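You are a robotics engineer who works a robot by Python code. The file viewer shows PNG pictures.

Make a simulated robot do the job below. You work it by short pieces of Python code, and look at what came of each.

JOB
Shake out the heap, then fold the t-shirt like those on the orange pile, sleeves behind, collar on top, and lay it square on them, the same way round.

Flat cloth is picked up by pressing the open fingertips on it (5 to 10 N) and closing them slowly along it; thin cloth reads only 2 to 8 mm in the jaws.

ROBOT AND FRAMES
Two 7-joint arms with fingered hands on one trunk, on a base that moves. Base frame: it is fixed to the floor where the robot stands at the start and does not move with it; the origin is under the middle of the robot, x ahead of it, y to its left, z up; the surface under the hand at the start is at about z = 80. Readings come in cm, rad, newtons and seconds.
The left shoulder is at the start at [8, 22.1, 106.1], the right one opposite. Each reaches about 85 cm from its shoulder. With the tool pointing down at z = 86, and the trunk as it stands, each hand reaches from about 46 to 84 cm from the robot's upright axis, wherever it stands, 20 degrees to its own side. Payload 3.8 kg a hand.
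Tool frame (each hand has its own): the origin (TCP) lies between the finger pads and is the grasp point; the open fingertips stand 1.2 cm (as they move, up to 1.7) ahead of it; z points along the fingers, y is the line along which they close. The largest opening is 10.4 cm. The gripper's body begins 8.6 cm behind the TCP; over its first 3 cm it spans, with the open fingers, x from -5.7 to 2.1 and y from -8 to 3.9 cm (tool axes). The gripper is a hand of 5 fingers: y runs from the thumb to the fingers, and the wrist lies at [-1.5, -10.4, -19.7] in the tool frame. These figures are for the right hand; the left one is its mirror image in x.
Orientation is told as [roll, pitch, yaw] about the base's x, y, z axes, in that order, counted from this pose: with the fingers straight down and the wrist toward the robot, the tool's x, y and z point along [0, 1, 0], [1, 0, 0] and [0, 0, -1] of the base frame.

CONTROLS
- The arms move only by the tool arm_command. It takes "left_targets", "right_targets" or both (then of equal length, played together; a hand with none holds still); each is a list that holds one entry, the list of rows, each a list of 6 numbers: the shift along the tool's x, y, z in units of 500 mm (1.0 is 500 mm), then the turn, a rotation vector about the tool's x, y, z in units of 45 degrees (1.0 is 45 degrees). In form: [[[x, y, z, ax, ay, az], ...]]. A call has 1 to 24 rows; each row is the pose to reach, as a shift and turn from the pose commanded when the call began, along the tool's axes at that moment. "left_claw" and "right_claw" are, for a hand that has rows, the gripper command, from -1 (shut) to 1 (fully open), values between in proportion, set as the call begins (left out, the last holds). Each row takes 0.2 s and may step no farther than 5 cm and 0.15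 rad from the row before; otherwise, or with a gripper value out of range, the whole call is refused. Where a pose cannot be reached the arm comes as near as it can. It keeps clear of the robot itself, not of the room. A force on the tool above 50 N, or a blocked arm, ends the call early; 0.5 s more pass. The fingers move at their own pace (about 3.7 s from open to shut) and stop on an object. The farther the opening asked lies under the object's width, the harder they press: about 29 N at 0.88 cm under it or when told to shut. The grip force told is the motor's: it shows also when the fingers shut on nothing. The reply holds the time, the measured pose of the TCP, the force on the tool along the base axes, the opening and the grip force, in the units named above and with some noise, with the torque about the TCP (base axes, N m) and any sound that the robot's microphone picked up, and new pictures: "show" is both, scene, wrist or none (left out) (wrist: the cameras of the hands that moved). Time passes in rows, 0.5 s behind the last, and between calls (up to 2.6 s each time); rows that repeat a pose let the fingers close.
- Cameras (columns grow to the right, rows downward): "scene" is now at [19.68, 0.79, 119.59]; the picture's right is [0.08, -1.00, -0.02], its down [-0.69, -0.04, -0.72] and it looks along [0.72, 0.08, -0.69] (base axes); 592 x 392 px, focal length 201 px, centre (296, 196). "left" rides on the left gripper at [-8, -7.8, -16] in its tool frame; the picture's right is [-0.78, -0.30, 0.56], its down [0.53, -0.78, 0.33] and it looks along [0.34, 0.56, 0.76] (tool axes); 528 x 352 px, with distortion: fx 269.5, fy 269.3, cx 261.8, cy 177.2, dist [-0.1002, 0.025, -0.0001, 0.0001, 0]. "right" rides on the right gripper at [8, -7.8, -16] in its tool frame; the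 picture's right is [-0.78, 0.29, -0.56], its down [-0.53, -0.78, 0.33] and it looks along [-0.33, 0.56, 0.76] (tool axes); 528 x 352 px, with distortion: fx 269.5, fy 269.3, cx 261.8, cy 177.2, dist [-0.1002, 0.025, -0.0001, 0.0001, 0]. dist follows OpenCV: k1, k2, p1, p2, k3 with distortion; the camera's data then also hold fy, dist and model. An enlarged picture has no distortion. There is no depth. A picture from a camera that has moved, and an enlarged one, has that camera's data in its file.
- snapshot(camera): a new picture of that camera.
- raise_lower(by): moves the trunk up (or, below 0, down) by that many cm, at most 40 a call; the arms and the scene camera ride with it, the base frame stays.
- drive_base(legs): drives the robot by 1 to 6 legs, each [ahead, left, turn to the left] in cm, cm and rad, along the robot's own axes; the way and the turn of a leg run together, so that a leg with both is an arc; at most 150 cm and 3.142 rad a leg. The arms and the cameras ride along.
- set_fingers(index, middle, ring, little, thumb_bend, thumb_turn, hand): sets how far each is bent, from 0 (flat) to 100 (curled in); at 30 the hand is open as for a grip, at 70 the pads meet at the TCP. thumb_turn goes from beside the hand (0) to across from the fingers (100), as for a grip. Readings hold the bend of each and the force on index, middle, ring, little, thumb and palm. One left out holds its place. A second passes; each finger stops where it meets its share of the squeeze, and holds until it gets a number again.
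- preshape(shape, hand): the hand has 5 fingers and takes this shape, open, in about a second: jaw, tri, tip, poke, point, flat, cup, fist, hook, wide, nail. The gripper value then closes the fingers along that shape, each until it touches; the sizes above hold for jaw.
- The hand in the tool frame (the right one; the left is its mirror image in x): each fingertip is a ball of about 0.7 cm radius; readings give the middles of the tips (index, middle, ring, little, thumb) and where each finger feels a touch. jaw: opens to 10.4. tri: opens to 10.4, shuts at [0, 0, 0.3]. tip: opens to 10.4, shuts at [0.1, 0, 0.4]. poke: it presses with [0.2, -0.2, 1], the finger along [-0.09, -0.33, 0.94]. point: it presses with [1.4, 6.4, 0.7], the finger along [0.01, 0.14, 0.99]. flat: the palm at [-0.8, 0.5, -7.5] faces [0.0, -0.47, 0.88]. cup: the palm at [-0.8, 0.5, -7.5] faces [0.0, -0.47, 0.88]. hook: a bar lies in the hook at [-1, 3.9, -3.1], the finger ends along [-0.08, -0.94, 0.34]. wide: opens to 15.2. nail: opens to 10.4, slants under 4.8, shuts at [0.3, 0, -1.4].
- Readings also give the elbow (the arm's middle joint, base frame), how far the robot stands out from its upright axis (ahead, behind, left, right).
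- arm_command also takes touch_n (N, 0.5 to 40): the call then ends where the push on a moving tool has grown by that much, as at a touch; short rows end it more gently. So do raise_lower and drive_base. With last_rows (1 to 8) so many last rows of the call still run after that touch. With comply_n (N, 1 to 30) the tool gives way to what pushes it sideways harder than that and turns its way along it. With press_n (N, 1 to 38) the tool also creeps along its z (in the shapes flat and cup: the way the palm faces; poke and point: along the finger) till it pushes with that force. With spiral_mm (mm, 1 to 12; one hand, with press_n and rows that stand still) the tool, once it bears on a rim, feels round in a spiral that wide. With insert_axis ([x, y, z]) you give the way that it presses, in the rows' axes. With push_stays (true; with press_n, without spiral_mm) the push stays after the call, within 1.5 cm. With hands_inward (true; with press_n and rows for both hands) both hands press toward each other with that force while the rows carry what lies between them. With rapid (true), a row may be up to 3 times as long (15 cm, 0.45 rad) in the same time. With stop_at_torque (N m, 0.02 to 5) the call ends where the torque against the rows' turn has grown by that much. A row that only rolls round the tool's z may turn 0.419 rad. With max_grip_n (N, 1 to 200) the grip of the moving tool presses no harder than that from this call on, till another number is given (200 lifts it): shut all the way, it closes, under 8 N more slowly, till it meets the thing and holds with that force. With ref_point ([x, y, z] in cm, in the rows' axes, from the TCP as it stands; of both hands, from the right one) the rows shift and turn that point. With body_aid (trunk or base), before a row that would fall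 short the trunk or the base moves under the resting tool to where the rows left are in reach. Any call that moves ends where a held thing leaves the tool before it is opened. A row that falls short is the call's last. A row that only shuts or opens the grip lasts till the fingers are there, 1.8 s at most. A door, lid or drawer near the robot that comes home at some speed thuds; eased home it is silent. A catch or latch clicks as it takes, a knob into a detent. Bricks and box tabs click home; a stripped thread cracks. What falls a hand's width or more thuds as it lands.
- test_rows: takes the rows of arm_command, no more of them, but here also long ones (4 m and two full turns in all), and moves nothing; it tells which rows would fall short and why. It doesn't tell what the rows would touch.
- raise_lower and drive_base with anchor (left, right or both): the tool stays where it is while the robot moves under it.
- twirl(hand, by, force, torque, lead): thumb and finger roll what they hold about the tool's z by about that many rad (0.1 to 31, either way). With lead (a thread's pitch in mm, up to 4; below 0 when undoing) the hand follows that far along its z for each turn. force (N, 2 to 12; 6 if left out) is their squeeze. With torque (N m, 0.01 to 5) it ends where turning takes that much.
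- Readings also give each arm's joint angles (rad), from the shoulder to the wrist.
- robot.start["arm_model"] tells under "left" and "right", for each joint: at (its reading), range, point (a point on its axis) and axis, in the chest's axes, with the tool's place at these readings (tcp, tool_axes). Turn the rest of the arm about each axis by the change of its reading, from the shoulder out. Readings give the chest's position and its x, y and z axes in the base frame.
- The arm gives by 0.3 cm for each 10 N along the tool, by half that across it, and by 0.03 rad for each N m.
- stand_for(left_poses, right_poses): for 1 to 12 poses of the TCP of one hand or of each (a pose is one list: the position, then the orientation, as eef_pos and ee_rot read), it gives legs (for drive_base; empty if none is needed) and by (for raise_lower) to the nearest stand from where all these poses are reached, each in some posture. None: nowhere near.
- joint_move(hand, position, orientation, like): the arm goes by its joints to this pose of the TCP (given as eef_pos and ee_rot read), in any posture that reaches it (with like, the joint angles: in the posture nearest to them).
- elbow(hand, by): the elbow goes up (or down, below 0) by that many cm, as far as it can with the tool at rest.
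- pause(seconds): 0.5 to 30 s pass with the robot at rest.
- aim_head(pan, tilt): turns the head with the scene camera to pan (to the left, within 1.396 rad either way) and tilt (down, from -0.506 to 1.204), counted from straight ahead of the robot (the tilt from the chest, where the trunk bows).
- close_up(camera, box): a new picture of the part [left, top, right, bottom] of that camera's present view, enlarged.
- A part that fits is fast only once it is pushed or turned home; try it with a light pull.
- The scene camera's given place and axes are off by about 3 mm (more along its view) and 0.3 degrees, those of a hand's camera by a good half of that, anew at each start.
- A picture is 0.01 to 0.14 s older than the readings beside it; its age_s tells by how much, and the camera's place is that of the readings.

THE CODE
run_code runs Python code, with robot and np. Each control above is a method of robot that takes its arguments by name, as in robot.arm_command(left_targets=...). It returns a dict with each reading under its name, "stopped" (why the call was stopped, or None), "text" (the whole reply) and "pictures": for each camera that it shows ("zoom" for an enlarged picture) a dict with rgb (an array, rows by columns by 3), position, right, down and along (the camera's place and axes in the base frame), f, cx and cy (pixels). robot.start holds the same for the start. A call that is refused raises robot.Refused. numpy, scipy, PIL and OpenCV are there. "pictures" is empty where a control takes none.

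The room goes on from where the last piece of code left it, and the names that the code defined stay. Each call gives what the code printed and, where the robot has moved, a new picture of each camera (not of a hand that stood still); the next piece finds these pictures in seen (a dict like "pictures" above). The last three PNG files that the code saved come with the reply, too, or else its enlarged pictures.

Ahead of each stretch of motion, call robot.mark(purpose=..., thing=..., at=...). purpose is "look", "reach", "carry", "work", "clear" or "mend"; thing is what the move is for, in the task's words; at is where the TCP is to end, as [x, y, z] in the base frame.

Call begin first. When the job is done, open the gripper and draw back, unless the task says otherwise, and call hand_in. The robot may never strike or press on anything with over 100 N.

Request:
begin()

```text
The code runs in /workdir/runs/start0.
time: 0.0
left_eef_pos: [48.39, 22.28, 102.86]
left_ee_rot: [-0.007, 0.007, 0.0]
left_ft_force: [0.0, 0.0, 0.0]
left_ft_torque: [0.0, 0.0, 0.0]
left_grip_width: 10.37
left_grip_force: 0.0
left_shape: jaw
left_bend: [30.0, 30.0, 30.0, 30.0, 30.0, 97.0]
left_finger forces: [0.0, 0.0, 0.0, 0.1, 0.1, 0.0]
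left_fingertips: [[-0.61, 5.81, 0.27], [1.11, 5.91, 0.42], [2.7, 6.01, 0.04], [4.27, 5.6, -1.79], [-0.02, -5.93, 0.23]]
left_joint angles: [1.693, 1.14, -0.88, 2.168, 1.314, -1.71, 0.908]
left_elbow: [22.41, 47.71, 106.21]
right_eef_pos: [48.73, -22.68, 107.69]
right_ee_rot: [0.003, -0.007, 0.002]
right_ft_force: [0.0, 0.0, 0.0]
right_ft_torque: [0.0, 0.0, 0.0]
right_grip_width: 10.37
right_grip_force: 0.0
right_shape: jaw
right_bend: [30.0, 30.0, 30.0, 30.0, 30.0, 97.0]
right_finger forces: [0.0, 0.0, 0.1, 0.0, 0.1, 0.0]
right_fingertips: [[0.56, 5.76, 0.3], [-1.15, 5.95, 0.46], [-2.82, 5.89, 0.08], [-4.32, 5.71, -1.85], [-0.02, -5.81, 0.22]]
right_joint angles: [0.094, 2.168, 0.646, 2.066, 1.827, -1.168, 0.85]
right_elbow: [13.0, -45.3, 123.41]
trunk travel left (down, up): [-14.9, 30.8]
robot x, y, heading: [0.18, 0.19, -0.001]
stands out: [56.0, 32.0, 55.0, 53.0]
chest position: [4.12, 0.0, 107.05]
chest axes: [[0.9696, 0.0, -0.2448], [0.0, 1.0, 0.0], [0.2448, 0.0, 0.9696]]
head pan, tilt: [0.087, 0.52]
at 0 s; pictures: scene, right, left
```

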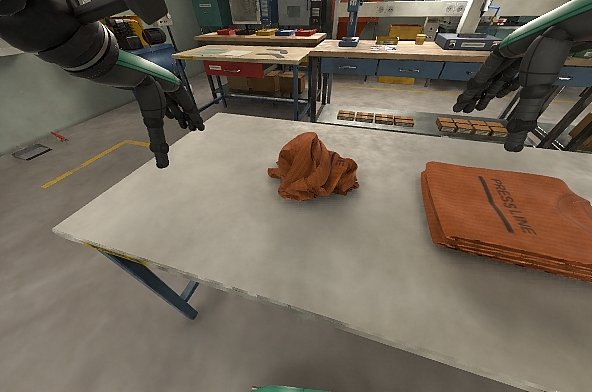

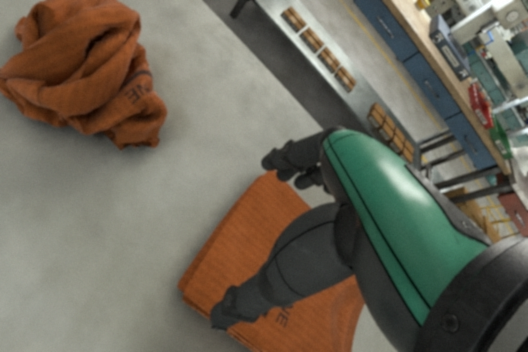

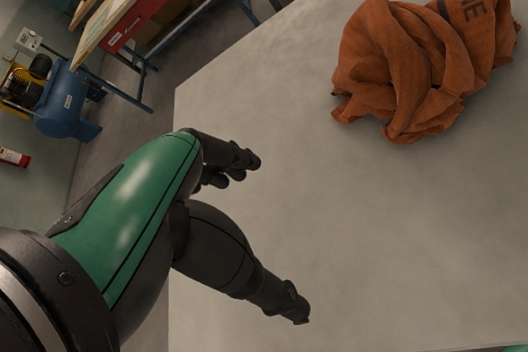

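```python
import numpy as np, json
from PIL import Image
print(robot.start.keys())
for k,v in robot.start['pictures'].items():
    print(k,{a:(b if a!='rgb' else b.shape) for a,b in v.items()})
print(robot.start['arm_model'])
r=robot.close_up(camera='scene',box=[250,115,380,215]); Image.fromarray(r['pictures']['zoom']['rgb']).save('a.png'); print(r['pictures']['zoom']['rgb'].shape)
r=robot.close_up(camera='scene',box=[400,145,592,295]); Image.fromarray(r['pictures']['zoom']['rgb']).save('b.png')
print({a:(b if a!='rgb' else b.shape) for a,b in r['pictures']['zoom'].items()})
```

```text
dict_keys(['stopped', 'text', 'time', 'left_eef_pos', 'left_ee_rot', 'left_ft_force', 'left_ft_torque', 'left_grip_width', 'left_grip_force', 'left_shape', 'left_bend', 'left_finger forces', 'left_fingertips', 'left_joint angles', 'left_elbow', 'right_eef_pos', 'right_ee_rot', 'right_ft_force', 'right_ft_torque', 'right_grip_width', 'right_grip_force', 'right_shape', 'right_bend', 'right_finger forces', 'right_fingertips', 'right_joint angles', 'right_elbow', 'trunk travel left (down, up)', 'robot x, y, heading', 'stands out', 'chest position', 'chest axes', 'head pan, tilt', 'pictures', 'arm_model'])
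scene {'position': array([ 19.68,   0.79, 119.59]), 'right': array([ 0.0841, -0.9962, -0.0212]), 'down': array([-0.6922, -0.0431, -0.7204]), 'along': array([ 0.7168,  0.0753, -0.6932]), 'f': 200.8, 'cx': 296.0, 'cy': 196.0, 'age_s': 0.034, 'rgb': (392, 592, 3)}
right {'position': array([ 40.85, -14.79, 123.73]), 'right': array([ 0.2922, -0.7777,  0.5566]), 'down': array([-0.773 , -0.5347, -0.3413]), 'along': array([ 0.5631, -0.3305, -0.7574]), 'f': 269.5, 'cx': 261.8, 'cy': 177.2, 'fy': 269.3, 'dist': array([-1.002e-01,  2.500e-02, -1.000e-04,  1.000e-04,  0.000e+00]), 'model': 'radial', 'age_s': 0.053, 'rgb': (352, 528, 3)}
left {'position': array([ 40.81,  14.37, 119.08]), 'right': array([-0.2977, -0.7802, -0.55  ]), 'down': array([-0.7793,  0.5315, -0.3321]), 'along': array([ 0.5514,  0.3298, -0.7663]), 'f': 269.5, 'cx': 261.8, 'cy': 177.2, 'fy': 269.3, 'dist': array([-1.002e-01,  2.500e-02, -1.000e-04,  1.000e-04,  0.000e+00]), 'model': 'radial', 'age_s': 0.028, 'rgb': (352, 528, 3)}
{'left': {'at': [1.69262, 1.139, -0.88, 2.16735, 1.31458, -1.7099, 0.9074], 'range': [[-1.15192, 2.96706], [-0.40143, 2.56563], [-2.56563, 2.56563], [0.03491, 2.51327], [-2.86234, 2.86234], [-2.00713, 2.00713], [-3.00197, 3.00197]], 'point': [[3.97, 15.21, 0.02], [3.97, 22.11, 0.02], [7.6, 30.07, 0.47], [17.92, 47.68, 3.63], [22.87, 41.21, 10.88], [29.05, 23.88, 23.48], [33.32, 23.85, 20.01]], 'axis': [[0.0, -1.0, 0.0], [-0.1219, 0.0, 0.9925], [-0.4153, -0.9082, -0.051], [0.6683, -0.2666, -0.6945], [-0.2772, 0.7771, -0.5651], [-0.4983, -0.6191, -0.6069], [-0.7751, 0.0046, 0.6318]], 'slides': [False, False, False, False, False, False, False], 'tcp': [43.9, 22.26, 6.83], 'tool_axes': [[0.0009, 1.0, -0.0062], [0.9711, 0.0006, 0.2388], [0.2388, -0.0062, -0.971]]}, 'right': {'at': [0.09425, 2.1677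, 0.64507, 2.06682, 1.82736, -1.16745, 0.8491], 'range': [[-1.15192, 2.96706], [-0.40143, 2.56563], [-2.56563, 2.56563], [0.03491, 2.51327], [-2.86234, 2.86234], [-2.00713, 2.00713], [-3.00197, 3.00197]], 'point': [[3.97, -15.21, 0.02], [3.97, -22.11, 0.02], [3.5, -29.36, 4.92], [4.63, -45.26, 18.05], [12.72, -39.69, 22.78], [27.96, -24.28, 28.03], [32.28, -24.26, 24.62]], 'axis': [[0.0, -1.0, 0.0], [-0.9955, 0.0, -0.0944], [-0.0531, -0.8271, 0.5596], [-0.661, 0.4491, 0.6011], [0.6835, 0.6909, 0.2354], [0.4672, -0.662, 0.5861], [0.7841, 0.0038, -0.6207]], 'slides': [False, False, False, False, False, False, False], 'tcp': [43.05, -22.69, 11.59], 'tool_axes': [[-0.0019, 1.0, 0.0038], [0.9676, 0.0008, 0.2527], [0.2526, 0.0041, -0.9675]]}}
(392, 592, 3)
{'position': array([ 19.68,   0.79, 119.59]), 'right': array([ 0.0841, -0.9962, -0.0212]), 'down': array([-0.6922, -0.0431, -0.7204]), 'along': array([ 0.7168,  0.0753, -0.6932]), 'f': 524.8, 'cx': -181.5, 'cy': 133.3, 'age_s': 0.034, 'rgb': (392, 592, 3)}
at 0 s; pictures: a.png, b.png
```

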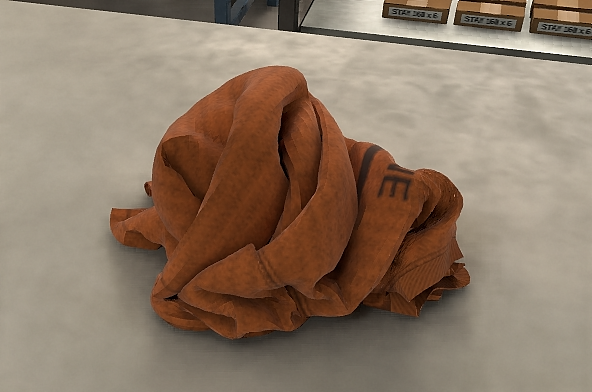

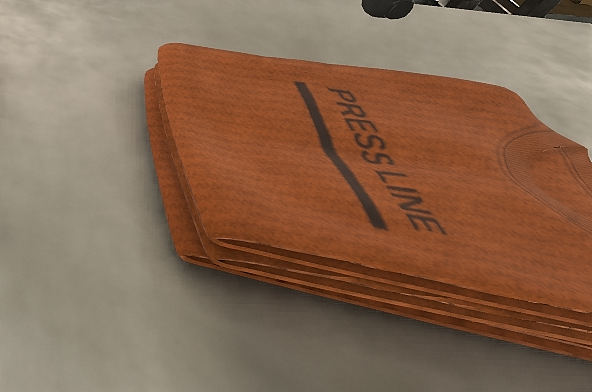

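```python
import cv2
def ray(p,u,v):
    if 'dist' in p and p.get('dist') is not None:
        K=np.array([[p['f'],0,p['cx']],[0,p['fy'],p['cy']],[0,0,1.]])
        x,y=cv2.undistortPoints(np.array([[[u,v]]],float),K,np.array(p['dist']))[0,0]
    else:
        x=(u-p['cx'])/p['f']; y=(v-p['cy'])/p['f']
    d=np.array(p['along'])+x*np.array(p['right'])+y*np.array(p['down'])
    return np.array(p['position'],float),d/np.linalg.norm(d)
def onz(p,u,v,z=80):
    o,d=ray(p,u,v); return o+d*(z-o[2])/d[2]
def tri(*obs):
    A=np.zeros((3,3));b=np.zeros(3)
    rs=[ray(*o) for o in obs]
    for o,d in rs:
        M=np.eye(3)-np.outer(d,d);A+=M;b+=M@o
    x=np.linalg.solve(A,b)
    return x,[round(float(np.linalg.norm(np.cross(x-o,d))),2) for o,d in rs]
def proj(p,X):
    X=np.atleast_2d(np.array(X,float))-np.array(p['position'])
    c=np.stack([X@p['right'],X@p['down'],X@p['along']],1)
    x=c[:,0]/c[:,2];y=c[:,1]/c[:,2]
    if 'dist' in p and p.get('dist') is not None:
        k=p['dist'];r2=x*x+y*y;s=1+k[0]*r2+k[1]*r2*r2
        return np.stack([p['f']*x*s+p['cx'],p['fy']*y*s+p['cy']],1)
    return np.stack([p['f']*x+p['cx'],p['f']*y+p['cy']],1)
def ortho(p,xr,yr,z=80,s=8,name=None,grid=10):
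    # top view: up=+x, left=+y
    xs=np.arange(xr[1],xr[0],-1/s); ys=np.arange(yr[1],yr[0],-1/s)
    Y,X=np.meshgrid(ys,xs)
    P=np.stack([X.ravel(),Y.ravel(),np.full(X.size,z)],1)
    uv=proj(p,P).astype(np.float32)
    beh=((P-p['position'])@p['along'])<=0
    uv[beh]=-1
    im=cv2.remap(p['rgb'],uv[:,0].reshape(X.shape),uv[:,1].reshape(X.shape),cv2.INTER_CUBIC)
    im=np.ascontiguousarray(im)
    if grid:
        ov=im.copy()
        for x in range(int(np.ceil(xr[0]/grid)*grid),int(xr[1])+1,grid):
            r=int((xr[1]-x)*s);cv2.line(ov,(0,r),(im.shape[1],r),(0,255,255),1)
        for y in range(int(np.ceil(yr[0]/grid)*grid),int(yr[1])+1,grid):
            c=int((yr[1]-y)*s);cv2.line(ov,(c,0),(c,im.shape[0]),(0,255,255),1)
        im=cv2.addWeighted(im,0.7,ov,0.3,0)
        for x in range(int(np.ceil(xr[0]/grid)*grid),int(xr[1])+1,grid):
            r=int((xr[1]-x)*s);cv2.putText(im,str(x),(2,r-2),0,0.4,(255,255,0),1)
        for y in range(int(np.ceil(yr[0]/grid)*grid),int(yr[1])+1,grid):
            c=int((yr[1]-y)*s);cv2.putText(im,str(y),(c+2,12),0,0.4,(255,255,0),1)
    if name: Image.fromarray(im).save(name)
    return im
S0=robot.start['pictures']
robot.mark(purpose='look',thing='orange pile',at=[48.7,-22.7,107.7])
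r=robot.aim_head(pan=-0.6,tilt=0.6)
S1=r['pictures']['scene']
print(r['text'])
ortho(S0['scene'],(10,130),(-70,90),s=5,name='a.png')
ortho(S1,(10,130),(-110,50),s=5,name='b.png')
```

```text
time: 1.5
left_eef_pos: [48.39, 22.27, 102.86]
left_ee_rot: [-0.007, 0.007, 0.0]
left_ft_force: [-0.1, 0.0, 0.1]
left_ft_torque: [-0.01, 0.0, 0.0]
left_grip_width: 10.37
left_grip_force: 0.0
left_shape: jaw
left_bend: [30.0, 30.0, 30.0, 30.0, 30.0, 97.0]
left_finger forces: [0.0, 0.1, 0.1, 0.0, 0.0, 0.0]
left_fingertips: [[-0.61, 5.81, 0.27], [1.11, 5.91, 0.42], [2.7, 6.01, 0.04], [4.27, 5.6, -1.79], [-0.02, -5.93, 0.23]]
left_joint angles: [1.693, 1.14, -0.88, 2.168, 1.314, -1.71, 0.908]
left_elbow: [22.41, 47.71, 106.21]
right_eef_pos: [48.73, -22.69, 107.69]
right_ee_rot: [0.003, -0.009, 0.0]
right_ft_force: [0.1, 0.1, 0.0]
right_ft_torque: [-0.01, 0.01, 0.0]
right_grip_width: 10.37
right_grip_force: 0.1
right_shape: jaw
right_bend: [30.0, 30.0, 30.0, 30.0, 30.0, 97.0]
right_finger forces: [0.1, 0.1, 0.0, 0.0, 0.0, 0.0]
right_fingertips: [[0.56, 5.76, 0.3], [-1.15, 5.95, 0.46], [-2.82, 5.89, 0.08], [-4.32, 5.71, -1.85], [-0.02, -5.81, 0.22]]
right_joint angles: [0.094, 2.168, 0.646, 2.066, 1.827, -1.168, 0.85]
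right_elbow: [13.0, -45.3, 123.41]
trunk travel left (down, up): [-14.9, 30.8]
robot x, y, heading: [0.18, 0.19, -0.001]
stands out: [56.0, 32.0, 55.0, 53.0]
chest position: [4.12, 0.0, 107.05]
chest axes: [[0.9696, 0.0, -0.2448], [0.0, 1.0, 0.0], [0.2448, 0.0, 0.9696]]
head pan, tilt: [-0.602, 0.602]
at 1 s; pictures: scene, a.png, b.png
```

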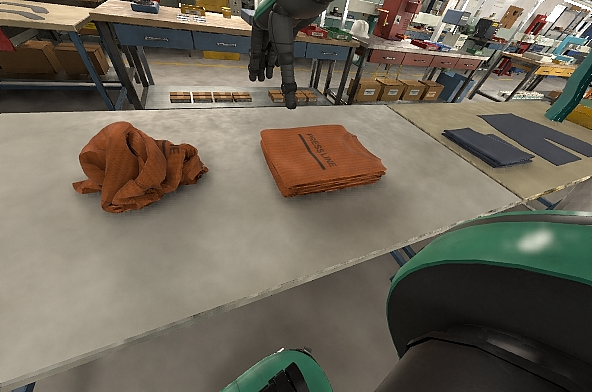

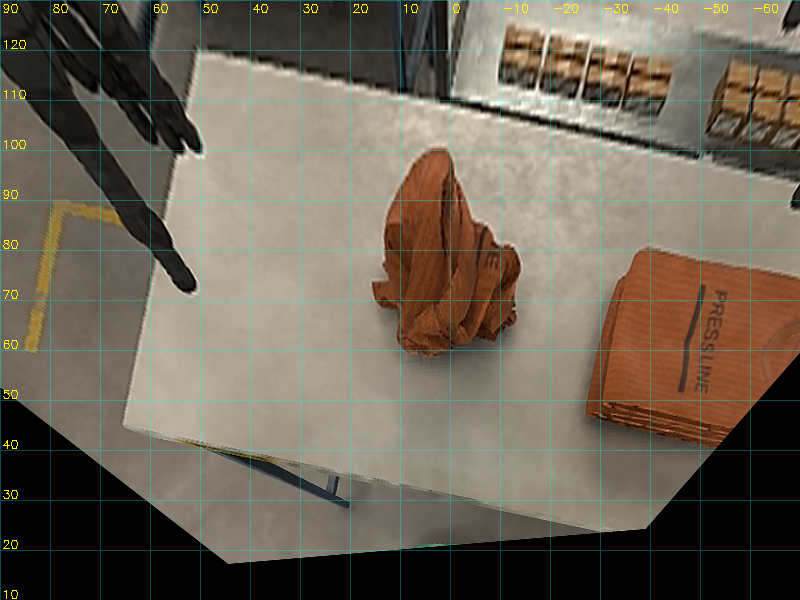

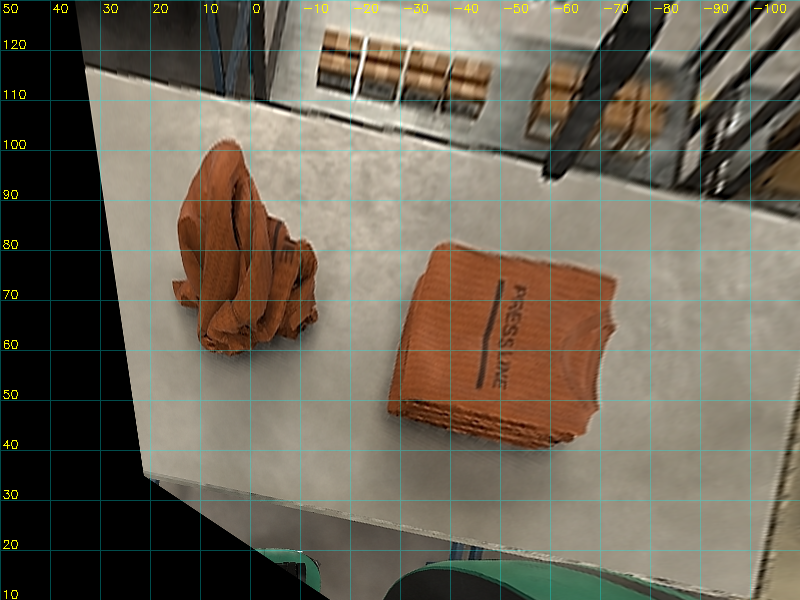

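```python
r=robot.close_up(camera='scene',box=[250,112,400,212]); Z1=r['pictures']['zoom']; Image.fromarray(Z1['rgb']).resize((1184,784),Image.LANCZOS).save('a.png')
r=robot.close_up(camera='scene',box=[255,140,345,202]); Z2=r['pictures']['zoom']; Image.fromarray(Z2['rgb']).resize((1184,784),Image.LANCZOS).save('b.png')
r=robot.close_up(camera='scene',box=[60,112,220,220]); Z3=r['pictures']['zoom']; Image.fromarray(Z3['rgb']).resize((1184,784),Image.LANCZOS).save('c.png')
```

```text
at 1 s; pictures: a.png, b.png, c.png
```

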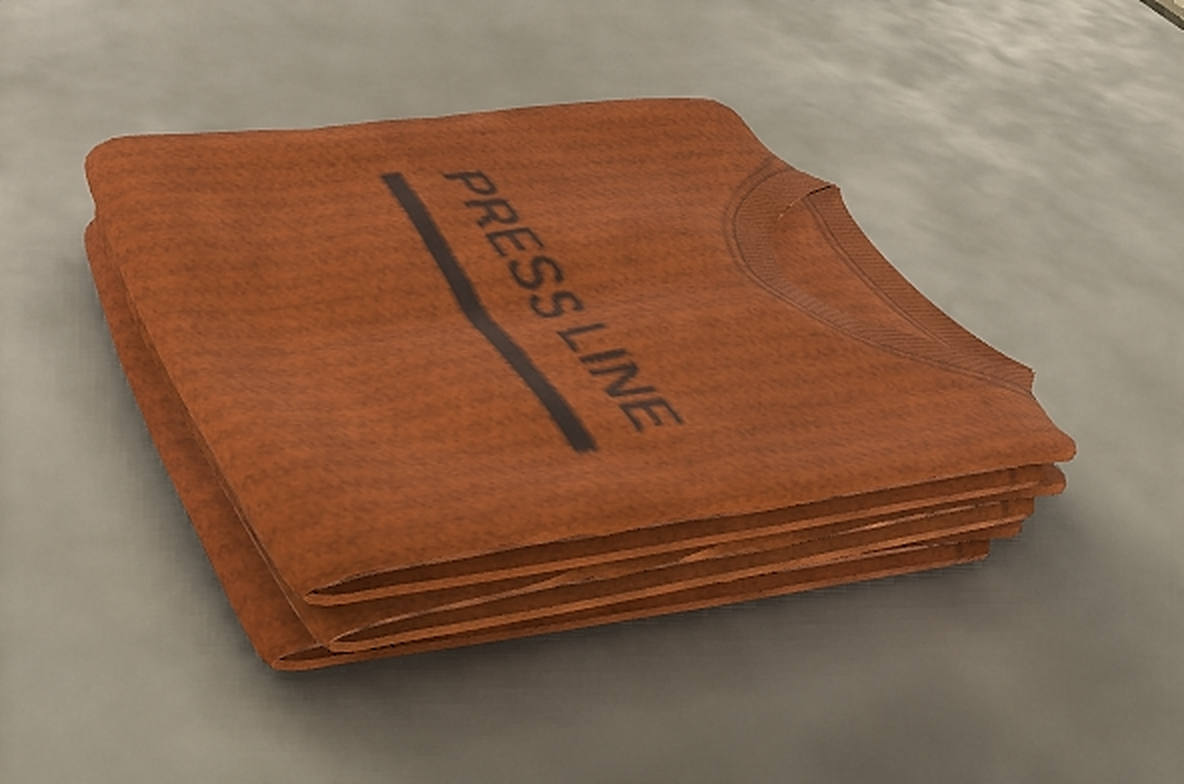

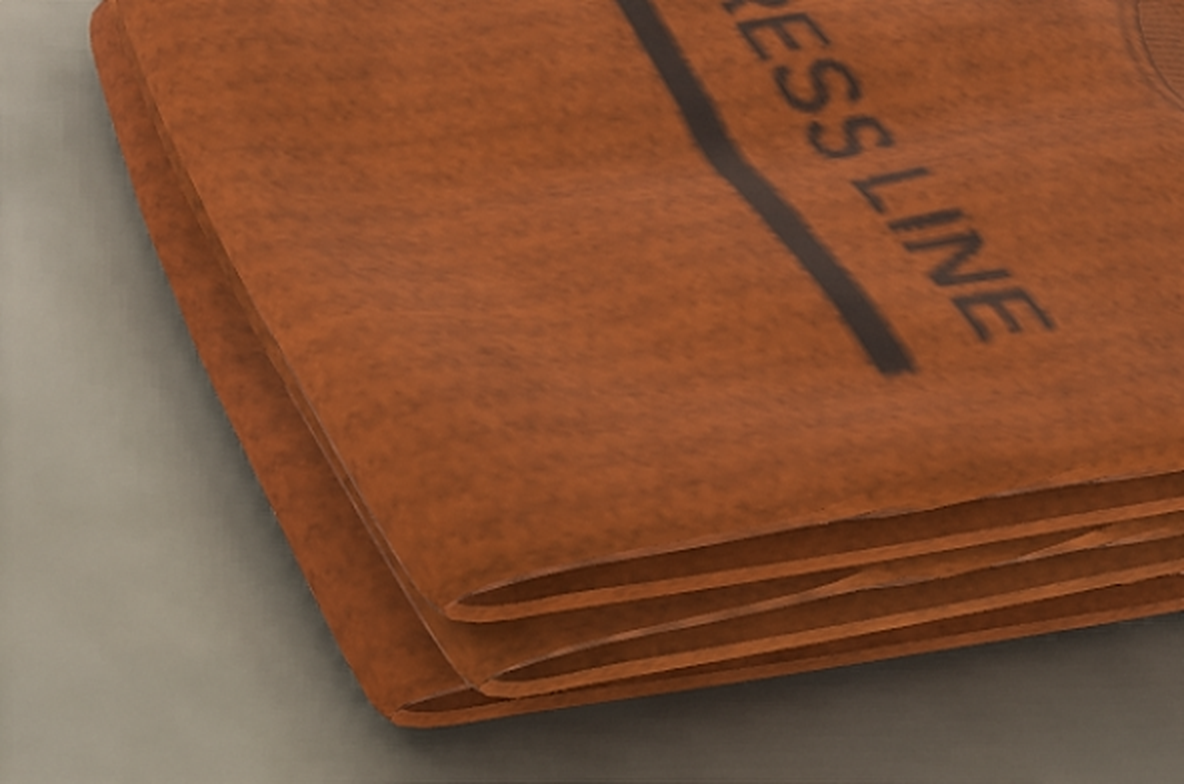

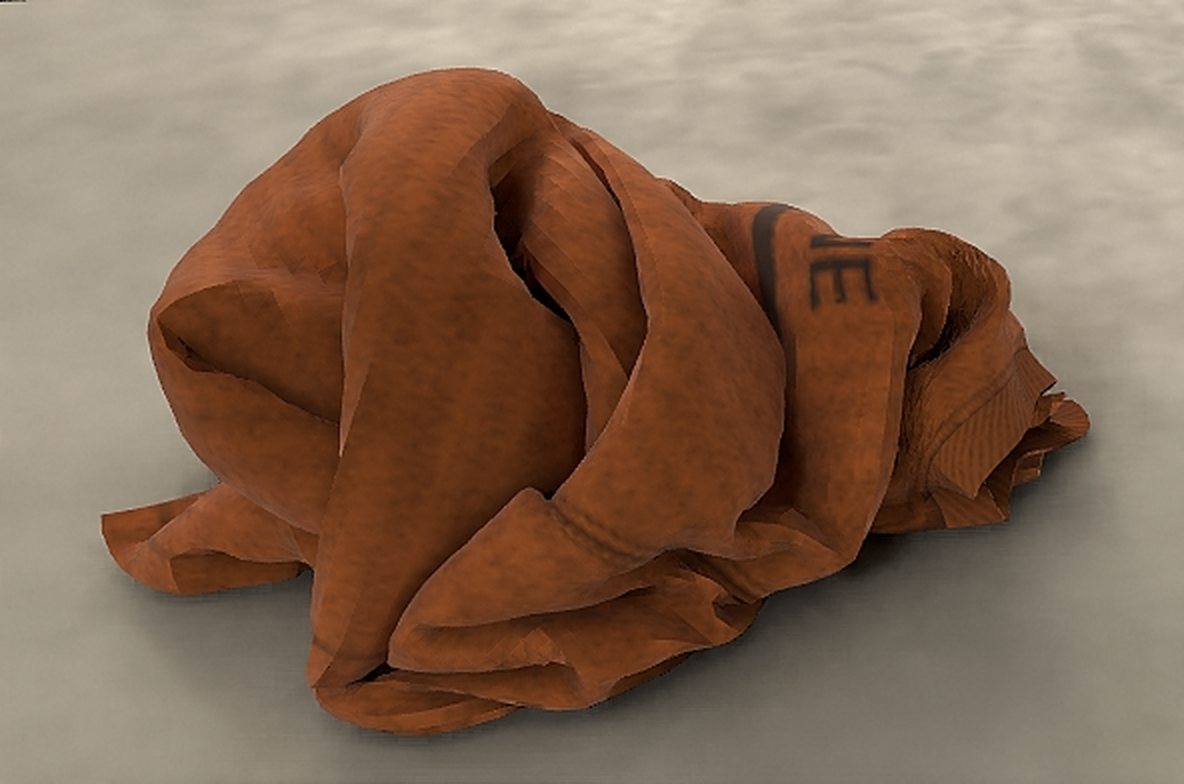

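```python
r=robot.snapshot(camera='right'); R0=r['pictures']['right']
r=robot.close_up(camera='right',box=[160,160,400,320]); ZR=r['pictures']['zoom']; Image.fromarray(ZR['rgb']).resize((1056,704),Image.LANCZOS).save('a.png')
r=robot.close_up(camera='right',box=[0,0,240,160]); ZR2=r['pictures']['zoom']; Image.fromarray(ZR2['rgb']).resize((1056,704),Image.LANCZOS).save('b.png')
r=robot.close_up(camera='left',box=[300,0,528,152]); ZL=r['pictures']['zoom']; Image.fromarray(ZL['rgb']).resize((1056,704),Image.LANCZOS).save('c.png')
print(ZR['rgb'].shape)
for z in (80,82,84,85,86):
    print(z,[onz(Z1,u/2,v/2,z).round(1).tolist() for u,v in [(90,145),(305,597),(1075,450),(722,100),(835,187),(1033,372),(272,668),(988,560),(390,175),(585,450)]])
```

```text
(354, 528, 3)
80 [[81.0, -37.5, 80.0], [49.9, -30.4, 80.0], [43.0, -66.6, 80.0], [73.8, -73.4, 80.0], [64.1, -72.8, 80.0], [47.9, -69.6, 80.0], [47.5, -27.5, 80.0], [39.7, -56.7, 80.0], [73.5, -50.2, 80.0], [52.3, -45.5, 80.0]]
82 [[77.8, -35.9, 82.0], [48.3, -29.1, 82.0], [41.7, -63.4, 82.0], [71.0, -69.9, 82.0], [61.8, -69.3, 82.0], [46.3, -66.3, 82.0], [46.0, -26.3, 82.0], [38.6, -54.1, 82.0], [70.7, -47.9, 82.0], [50.5, -43.5, 82.0]]
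84 [[74.6, -34.2, 84.0], [46.7, -27.8, 84.0], [40.4, -60.3, 84.0], [68.1, -66.4, 84.0], [59.4, -65.9, 84.0], [44.8, -63.1, 84.0], [44.4, -25.2, 84.0], [37.5, -51.5, 84.0], [67.9, -45.6, 84.0], [48.8, -41.4, 84.0]]
85 [[73.0, -33.4, 85.0], [45.8, -27.1, 85.0], [39.8, -58.7, 85.0], [66.7, -64.7, 85.0], [58.2, -64.2, 85.0], [44.0, -61.4, 85.0], [43.7, -24.6, 85.0], [36.9, -50.1, 85.0], [66.4, -44.4, 85.0], [47.9, -40.4, 85.0]]
86 [[71.4, -32.6, 86.0], [45.0, -26.5, 86.0], [39.1, -57.2, 86.0], [65.3, -62.9, 86.0], [57.1, -62.4, 86.0], [43.3, -59.8, 86.0], [42.9, -24.0, 86.0], [36.4, -48.8, 86.0], [65.0, -43.3, 86.0], [47.0, -39.3, 86.0]]
at 1 s; pictures: a.png, b.png, c.png
```

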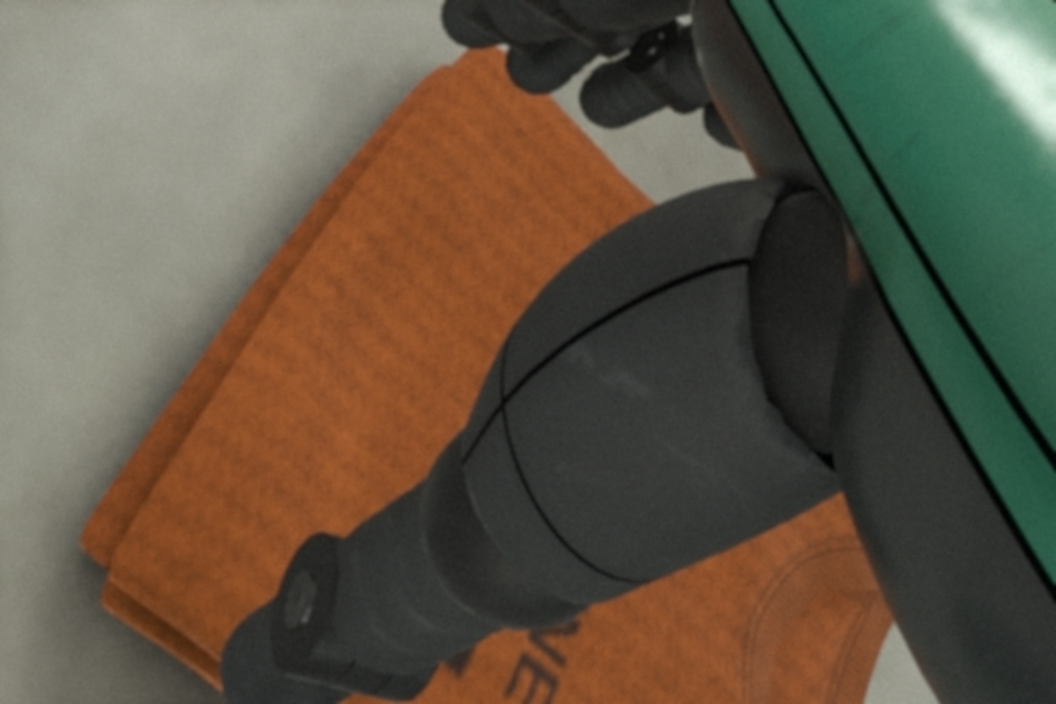

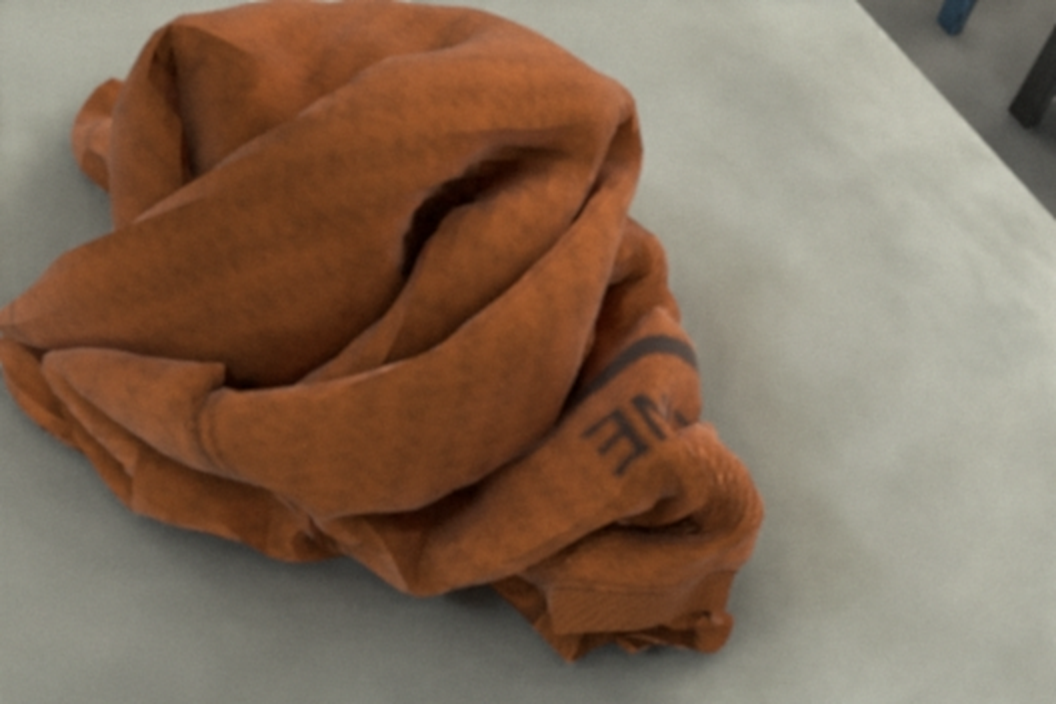

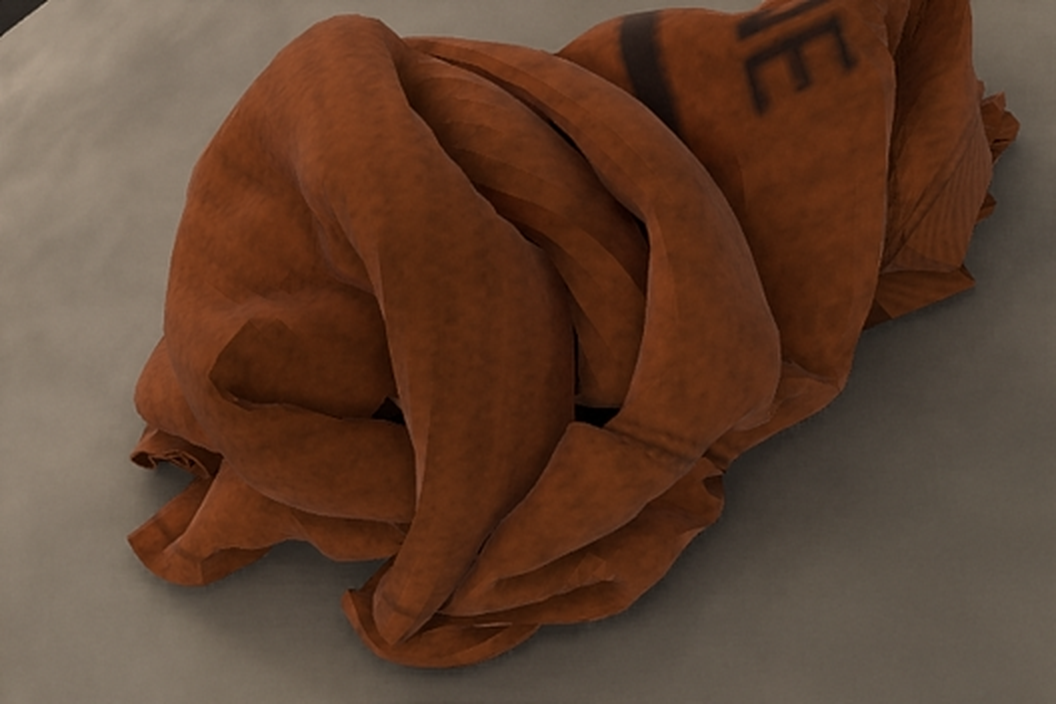

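```python
def sc(p,u,v,W=None,H=None):
    h,w=p['rgb'].shape[:2]
    if W is None: W,H=(1184,784) if w>560 else (1056,704)
    return (p,(u+.5)*w/W-.5,(v+.5)*h/H-.5)
print('pile top NL',tri(sc(Z1,305,597),sc(ZR,108,577)))
print('pile bot NL',tri(sc(Z1,272,662),sc(ZR,82,545)))
print('pile top FL',tri(sc(Z1,97,145),sc(ZR,480,48)))
print('E corner',tri(sc(Z3,812,306),sc(ZR2,583,436),sc(ZL,757,113)))
print('E corner2',tri(sc(Z3,877,301),sc(ZR2,617,474),sc(ZL,857,65)))
print('collar corner',tri(sc(Z3,975,495),sc(ZR2,556,634),sc(ZL,965,262)))
print('collar low corner',tri(sc(Z3,1008,520),sc(ZR2,570,660),sc(ZL,974,287)))
print('collar tip',tri(sc(Z3,1088,425),sc(ZR2,722,645),sc(ZL,1018,128)))
print('seam',tri(sc(Z3,530,488),sc(ZR2,223,364),sc(ZL,573,423)))
print('top',tri(sc(Z3,480,75),sc(ZR2,620,90),sc(ZL,360,20)))
print('left tip',tri(sc(Z3,102,515),sc(ZL,128,538)))
print('near tip',tri(sc(Z3,318,685),sc(ZL,392,643)))
```

```text
pile top NL (array([ 45.48010399, -26.78972924,  85.48108531]), [0.02, 0.02])
pile bot NL (array([ 46.53775163, -26.67808717,  81.57683857]), [0.02, 0.02])
pile top FL (array([ 71.06122923, -32.47455283,  86.18414323]), [0.2, 0.2])
E corner (array([65.37810558, -5.58292065, 88.05850891]), [0.22, 0.27, 0.12])
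E corner2 (array([64.45479372, -7.36090223, 88.46638291]), [0.28, 0.36, 0.12])
collar corner (array([60.76986611, -8.23442223, 82.71085625]), [0.23, 0.29, 0.08])
collar low corner (array([60.92852036, -8.95842454, 80.99840447]), [0.24, 0.32, 0.12])
collar tip (array([ 64.94765456, -13.08017411,  80.98334725]), [0.17, 0.46, 0.31])
seam (array([60.46245214,  2.84227269, 87.44585327]), [0.32, 0.38, 0.09])
top (array([74.85172579,  0.28529523, 92.44819269]), [0.32, 0.93, 0.81])
left tip (array([70.36176461, 14.32536935, 82.34365175]), [0.05, 0.05])
near tip (array([59.94678337,  9.36350438, 82.63170713]), [0.03, 0.03])
at 1 s; pictures: none, as the robot has not moved
```

```python
from scipy.spatial.transform import Rotation as Rot, Slerp
from scipy.optimize import least_squares
from scipy.interpolate import PchipInterpolator, CubicSpline
R0T=np.array([[0,1,0],[1,0,0],[0,0,-1.]]).T
def Rof(rpy): return Rot.from_euler('xyz',rpy).as_matrix()@R0T
def rpyof(R): return Rot.from_matrix(R@R0T.T).as_euler('xyz')
ST=dict(robot.start)
def upd(r):
    for k,v in r.items():
        if k not in('pictures',): ST[k]=v
    return r
def pose(h): return np.array(ST[h+'_eef_pos'],float),Rof(ST[h+'_ee_rot'])
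def brief(r,extra=()):
    print('t',r.get('time'),'stopped:',r.get('stopped'))
    for h in('left','right'):
        if h+'_eef_pos' in r:
            print(' ',h,r[h+'_eef_pos'],r[h+'_ee_rot'],'F',r[h+'_ft_force'],'w',r[h+'_grip_width'],'gf',r[h+'_grip_force'],'ff',r[h+'_finger forces'])
    known=('time','left_','right_','trunk travel','robot x','stands out','chest','head pan')
    for l in r['text'].split('\n'):
        if not l.startswith(known) or l.startswith(tuple(extra)): print('  |',l)
AM=robot.start['arm_model']
def fk(h,q,full=False):
    m=AM[h];R=np.eye(3);t=np.zeros(3);pts=[]
    for i in range(7):
        a=np.array(m['axis'][i]);p=np.array(m['point'][i])
        pts.append(R@p+t)
        Ri=Rot.from_rotvec(a/np.linalg.norm(a)*(q[i]-m['at'][i])).as_matrix()
        t=R@(p-Ri@p)+t;R=R@Ri
    P=R@np.array(m['tcp'])+t;Rt=R@np.array(m['tool_axes']).T
    return (P,Rt,pts) if full else (P,Rt)
def chest(): return np.array(ST['chest position'],float),np.array(ST['chest axes'],float).T
def ik(h,P,R,q0=None,ch=None,tries=1):
    cp,cR=ch or chest()
    Pc=cR.T@(np.array(P)-cp);Rc=cR.T@R
    rg=np.array(AM[h]['range']);lo=rg[:,0]+.04;hi=rg[:,1]-.04
    q0=np.array(ST[h+'_joint angles'] if q0 is None else q0)
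    best=None
    for k in range(tries):
        qs=np.clip(q0 if k==0 else np.random.uniform(lo,hi),lo+1e-3,hi-1e-3)
        def f(q):
            p,r=fk(h,q);return np.r_[p-Pc,20*Rot.from_matrix(r@Rc.T).as_rotvec(),0.05*(q-qs)]
        s=least_squares(f,qs,bounds=(lo,hi),max_nfev=60)
        e=np.linalg.norm(s.fun[:6])
        if best is None or e<best[0]: best=(e,s.x)
        if e<0.1:break
    return best
cp,cR=chest()
for h in('left','right'):
    p,r=fk(h,ST[h+'_joint angles']);print(cp+cR@p,rpyof(cR@r))
TH=-0.206
UH=np.array([np.cos(TH),np.sin(TH),0]);VH=np.array([-np.sin(TH),np.cos(TH),0])
def B(u,v,z): return u*UH+v*VH+np.array([0,0,z])
def T(P): P=np.array(P,float);return np.array([P@UH,P@VH,P[2]])
# table edges
for p,pts in((S0['scene'],[(52,229),(218,113),(400,348),(200,279),(500,144)]),(S1,[(0,389),(200,321),(400,250),(520,203),(385,105),(0,114),(200,109)])):
    print([T(onz(p,u,v,80)).round(1).tolist() for u,v in pts])
print([T(onz(*sc(Z1,u,v),85.7)).round(1).tolist() for u,v in [(90,145),(305,597),(1075,450),(722,100),(835,187),(1033,372),(390,175),(585,450)]])
def path(h,wps,n=None,step=4.0,astep=0.12,ease=True,start=None):
    # wps: list of (pos,R); smooth path from current pose
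    P0,Rr=start or pose(h)
    Ps=np.array([P0]+[np.array(w[0],float) for w in wps]);Rs=Rot.from_matrix([Rr]+[w[1] for w in wps])
    seg=np.maximum(np.linalg.norm(np.diff(Ps,axis=0),axis=1)/step,(Rs[1:]*Rs[:-1].inv()).magnitude()/astep)+1e-4
    s=np.r_[0,np.cumsum(seg)]
    if n is None: n=int(np.ceil(s[-1]*(1.15 if ease else 1)))
    n=max(n,1)
    t=np.arange(1,n+1)/n
    if ease and n>3:
        w=np.ones(n);w[0]=.55;w[-1]=.4;w[-2]=.8;t=np.cumsum(w)/w.sum()
    t=np.clip(t*s[-1],0,s[-1])
    PP=PchipInterpolator(s,Ps)(t);RR=Slerp(s,Rs)(t).as_matrix()
    return list(zip(PP,RR))
def rows(h,pl,start=None):
    P0,Rr=start or pose(h)
    return [[*(Rr.T@(np.array(p)-P0)/50),*(Rot.from_matrix(Rr.T@R).as_rotvec()/(np.pi/4))] for p,R in pl]
def mk(L=None,R=None):
    kw={}
    if L is not None and R is not None:
        n=max(len(L),len(R));L=L+[L[-1]]*(n-len(L));R=R+[R[-1]]*(n-len(R))
    if L is not None: kw['left_targets']=[[[float(x) for x in r] for r in rows('left',L)]]
    if R is not None: kw['right_targets']=[[[float(x) for x in r] for r in rows('right',R)]]
    return kw
def go(L=None,R=None,lc=None,rc=None,quiet=False,**kw):
    k=mk(L,R)
    if lc is not None:k['left_claw']=lc
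    if rc is not None:k['right_claw']=rc
    r=upd(robot.arm_command(**k,**kw))
    if not quiet: brief(r)
    return r
def test(L=None,R=None):
    r=robot.test_rows(**mk(L,R));print(r['text']);return r
def both(wl,wr,**kw):
    n=kw.pop('n',None) or max(len(path('left',wl,**kw)),len(path('right',wr,**kw)))
    return path('left',wl,n=n,**kw),path('right',wr,n=n,**kw)
r=test(R=path('right',[((62.5,-9,92),Rof([0,0,0])),((62.5,-9,81.5),Rof([0,0,0]))]))
print(r.keys())
print(robot.stand_for(right_poses=[[62.5,-9,81.5,0,0,0],[55,-9,160,0,-1.2,0]]))
```

```text
[ 48.35413729  22.29449482 102.94169723] [-0.00583897  0.00523452  0.00186004]
[ 48.71674365 -22.69339763 107.79125718] [ 0.0042702  -0.00888375 -0.0001961 ]
[[30.6, 73.0, 80.0], [106.2, 73.1, 80.0], [29.5, -8.3, 80.0], [30.1, 29.1, 80.0], [105.3, -48.1, 80.0]]
[[30.1, 28.1, 80.0], [29.6, 5.3, 80.0], [29.1, -38.2, 80.0], [29.8, -93.3, 80.0], [105.6, -97.2, 80.0], [106.7, 56.0, 80.0], [106.6, -0.3, 80.0]]
[[77.1, -17.4, 85.7], [49.8, -16.8, 85.7], [50.3, -48.4, 85.7], [77.3, -48.7, 85.7], [69.1, -49.9, 85.7], [54.9, -50.1, 85.7], [73.0, -29.3, 85.7], [54.4, -29.1, 85.7]]
every row is in reach
right fingertips at the last pose, as now bent (base frame): [[68.3, -8.4, 81.3], [68.4, -10.1, 81.2], [68.4, -11.8, 81.6], [68.2, -13.3, 83.5], [56.6, -9.0, 81.4]]
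dict_keys(['stopped', 'text', 'every row is in reach', 'right fingertips at the last pose, as now bent (base frame)', 'pictures'])
{'stopped': None, 'text': 'legs: [[7.5, 0.0, 0.0]]\nby: 10.0', 'legs': [[7.5, 0.0, 0.0]], 'by': 10.0, 'pictures': {}}
at 1 s; pictures: scene
```

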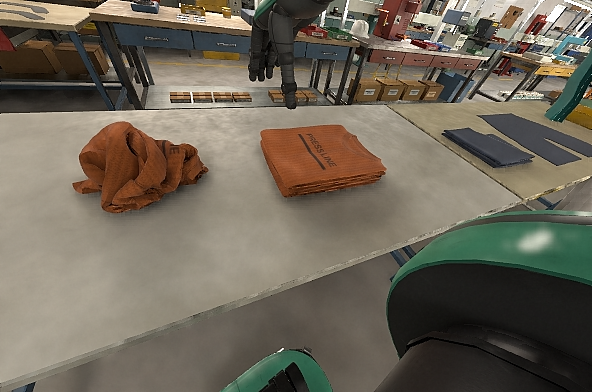

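```python
def basepose(): return np.array(ST['robot x, y, heading'],float)
def leg(u,v,head):
    x,y,h=basepose();d=B(u,v,0)[:2]-[x,y];dt=head-h
    a=h+dt/2;k=1 if abs(dt)<1e-3 else (dt/2)/np.sin(dt/2)
    return [float(k*(np.cos(a)*d[0]+np.sin(a)*d[1])),float(k*(-np.sin(a)*d[0]+np.cos(a)*d[1])),float(dt)]
robot.mark(purpose='reach',thing='t-shirt heap',at=B(48,3,107).tolist())
r=upd(robot.drive_base(legs=[leg(0,25,TH)]));brief(r,('robot x','stands'))
r=upd(robot.aim_head(pan=0,tilt=0.55));S2=r['pictures']['scene']
print(T([*basepose()[:2],0]))
def zoom(cam,box,name=None,k=2):
    p=robot.close_up(camera=cam,box=[int(b) for b in box])['pictures']['zoom']
    if name:
        h,w=p['rgb'].shape[:2];Image.fromarray(p['rgb']).resize((w*k,h*k),Image.LANCZOS).save(name)
    return p
def zat(cam,P,w,name=None,p=None,k=2):
    p=p or robot.snapshot(camera=cam)['pictures'][cam]
    H,W=p['rgb'].shape[:2];u,v=proj(p,P)[0];h=w*H/W
    u=np.clip(u,w/2,W-w/2);v=np.clip(v,h/2,H-h/2)
    return zoom(cam,[u-w/2,v-h/2,u+w/2,v+h/2],name,k)
def s2(p,u,v,k=2): return (p,(u+.5)/k-.5,(v+.5)/k-.5)
ZA=zat('scene',[66,-1,85],140,'a.png')
ZB=zat('right',[64,-7,83],170,'b.png')
```

```text
t 3.9 stopped: None
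  left [56.82, 36.19, 102.87] [-0.005, 0.007, -0.206] F [0.1, 0.1, 0.3] w 10.37 gf 0.0 ff [0.0, 0.0, 0.0, 0.0, 0.0, 0.1]
  right [47.91, -7.88, 107.68] [0.005, -0.007, -0.204] F [0.1, 0.1, 0.0] w 10.37 gf 0.1 ff [0.0, 0.0, 0.0, 0.0, 0.1, 0.1]
  | robot x, y, heading: [5.1, 24.51, -0.204]
  | stands out: [56.0, 34.0, 55.0, 53.0]
[-0.02899815 25.02313448  0.        ]
at 5 s; pictures: scene, right, left, a.png, b.png
```

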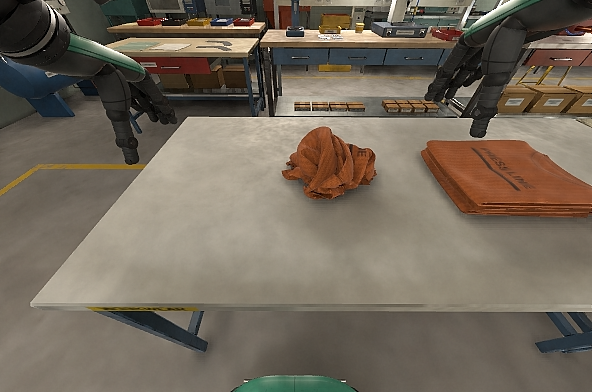

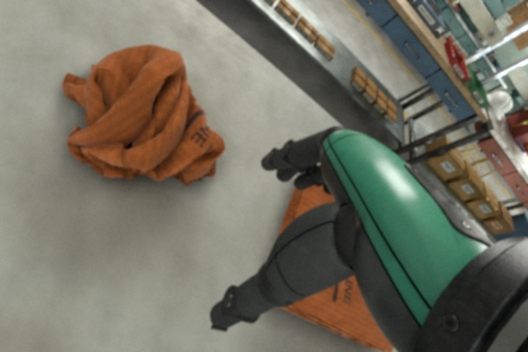

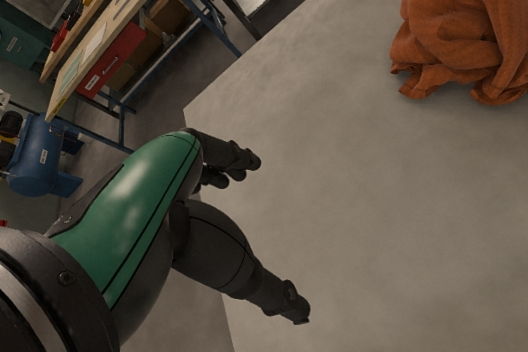

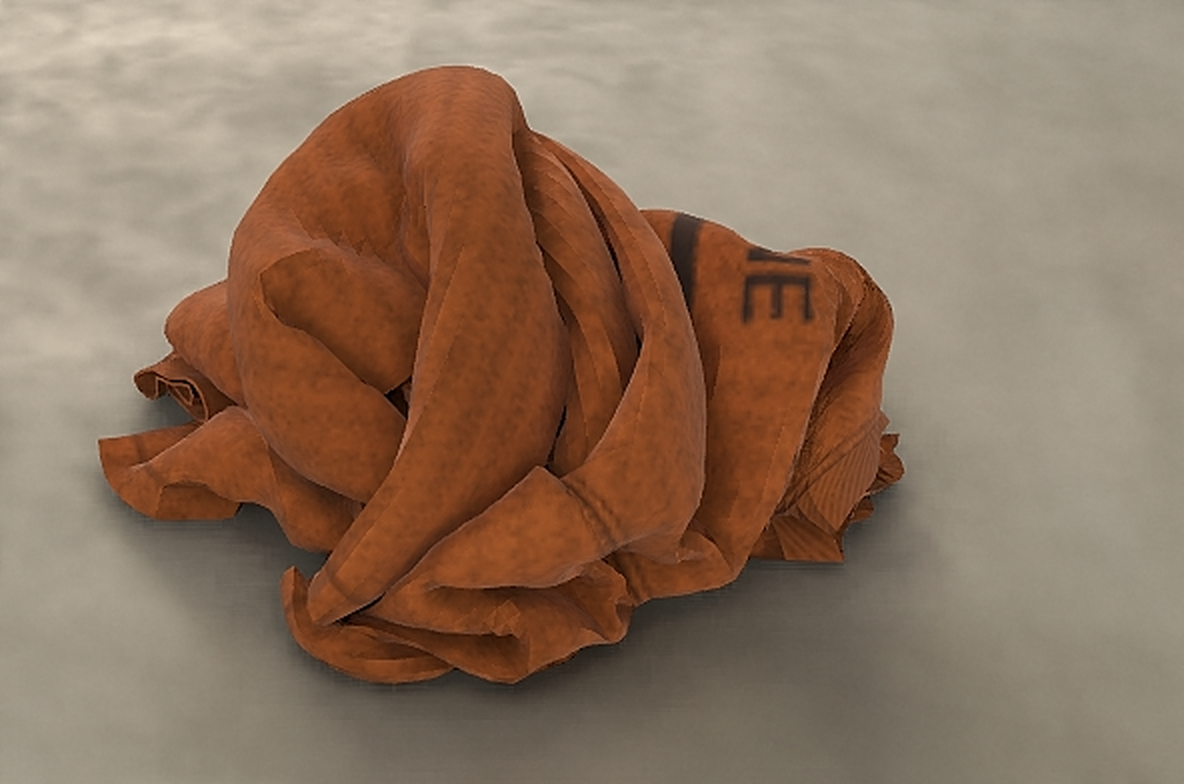

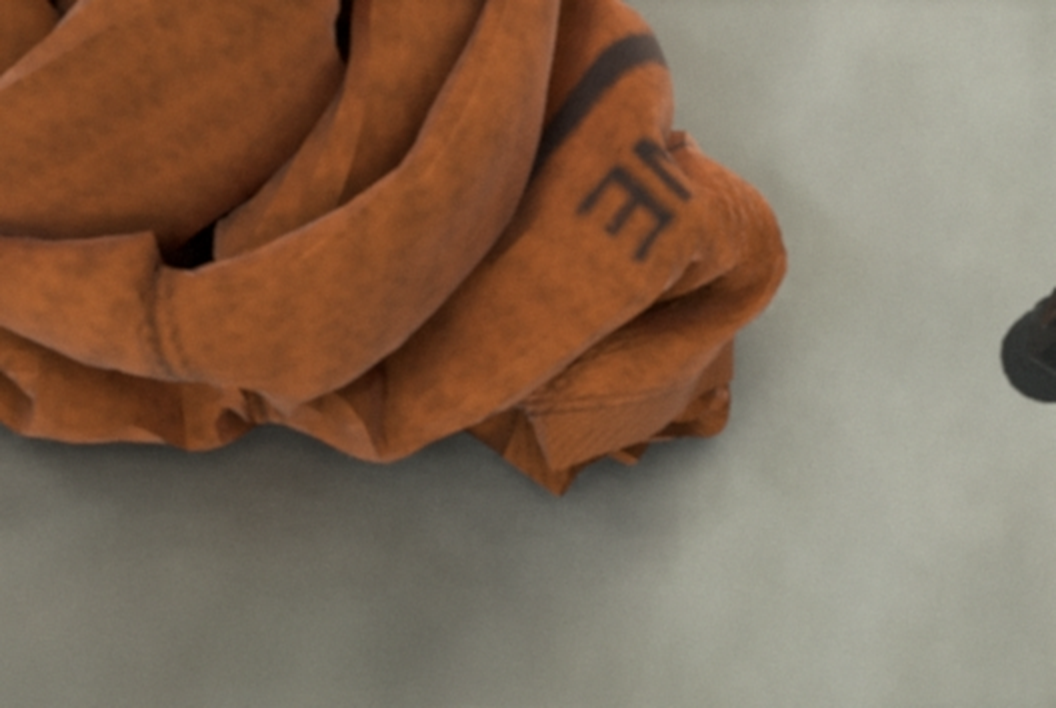

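```python
print(tri(s2(ZA,632,600),s2(ZB,255,415),sc(Z3,752,600)))
print(tri(s2(ZA,735,580),s2(ZB,385,460),sc(Z3,850,565)))
print(tri(s2(ZA,540,467),s2(ZB,153,233),sc(Z3,530,488)))
print(tri(s2(ZA,835,535),s2(ZB,553,470),sc(Z3,975,495)))
ZC=zat('scene',[59,-1,83],70,'a.png')
ZD=zat('right',[59,-1,83],100,'b.png')
```

```text
(array([60.35983093, -0.85469587, 80.94717567]), [0.04, 0.28, 0.24])
(array([60.00823041, -4.04998393, 81.62963503]), [0.12, 0.16, 0.05])
(array([61.1550195 ,  2.88537763, 86.64040275]), [0.14, 0.25, 0.16])
(array([61.5510082 , -8.37447067, 81.60975515]), [0.17, 0.1, 0.18])
at 5 s; pictures: a.png, b.png
```

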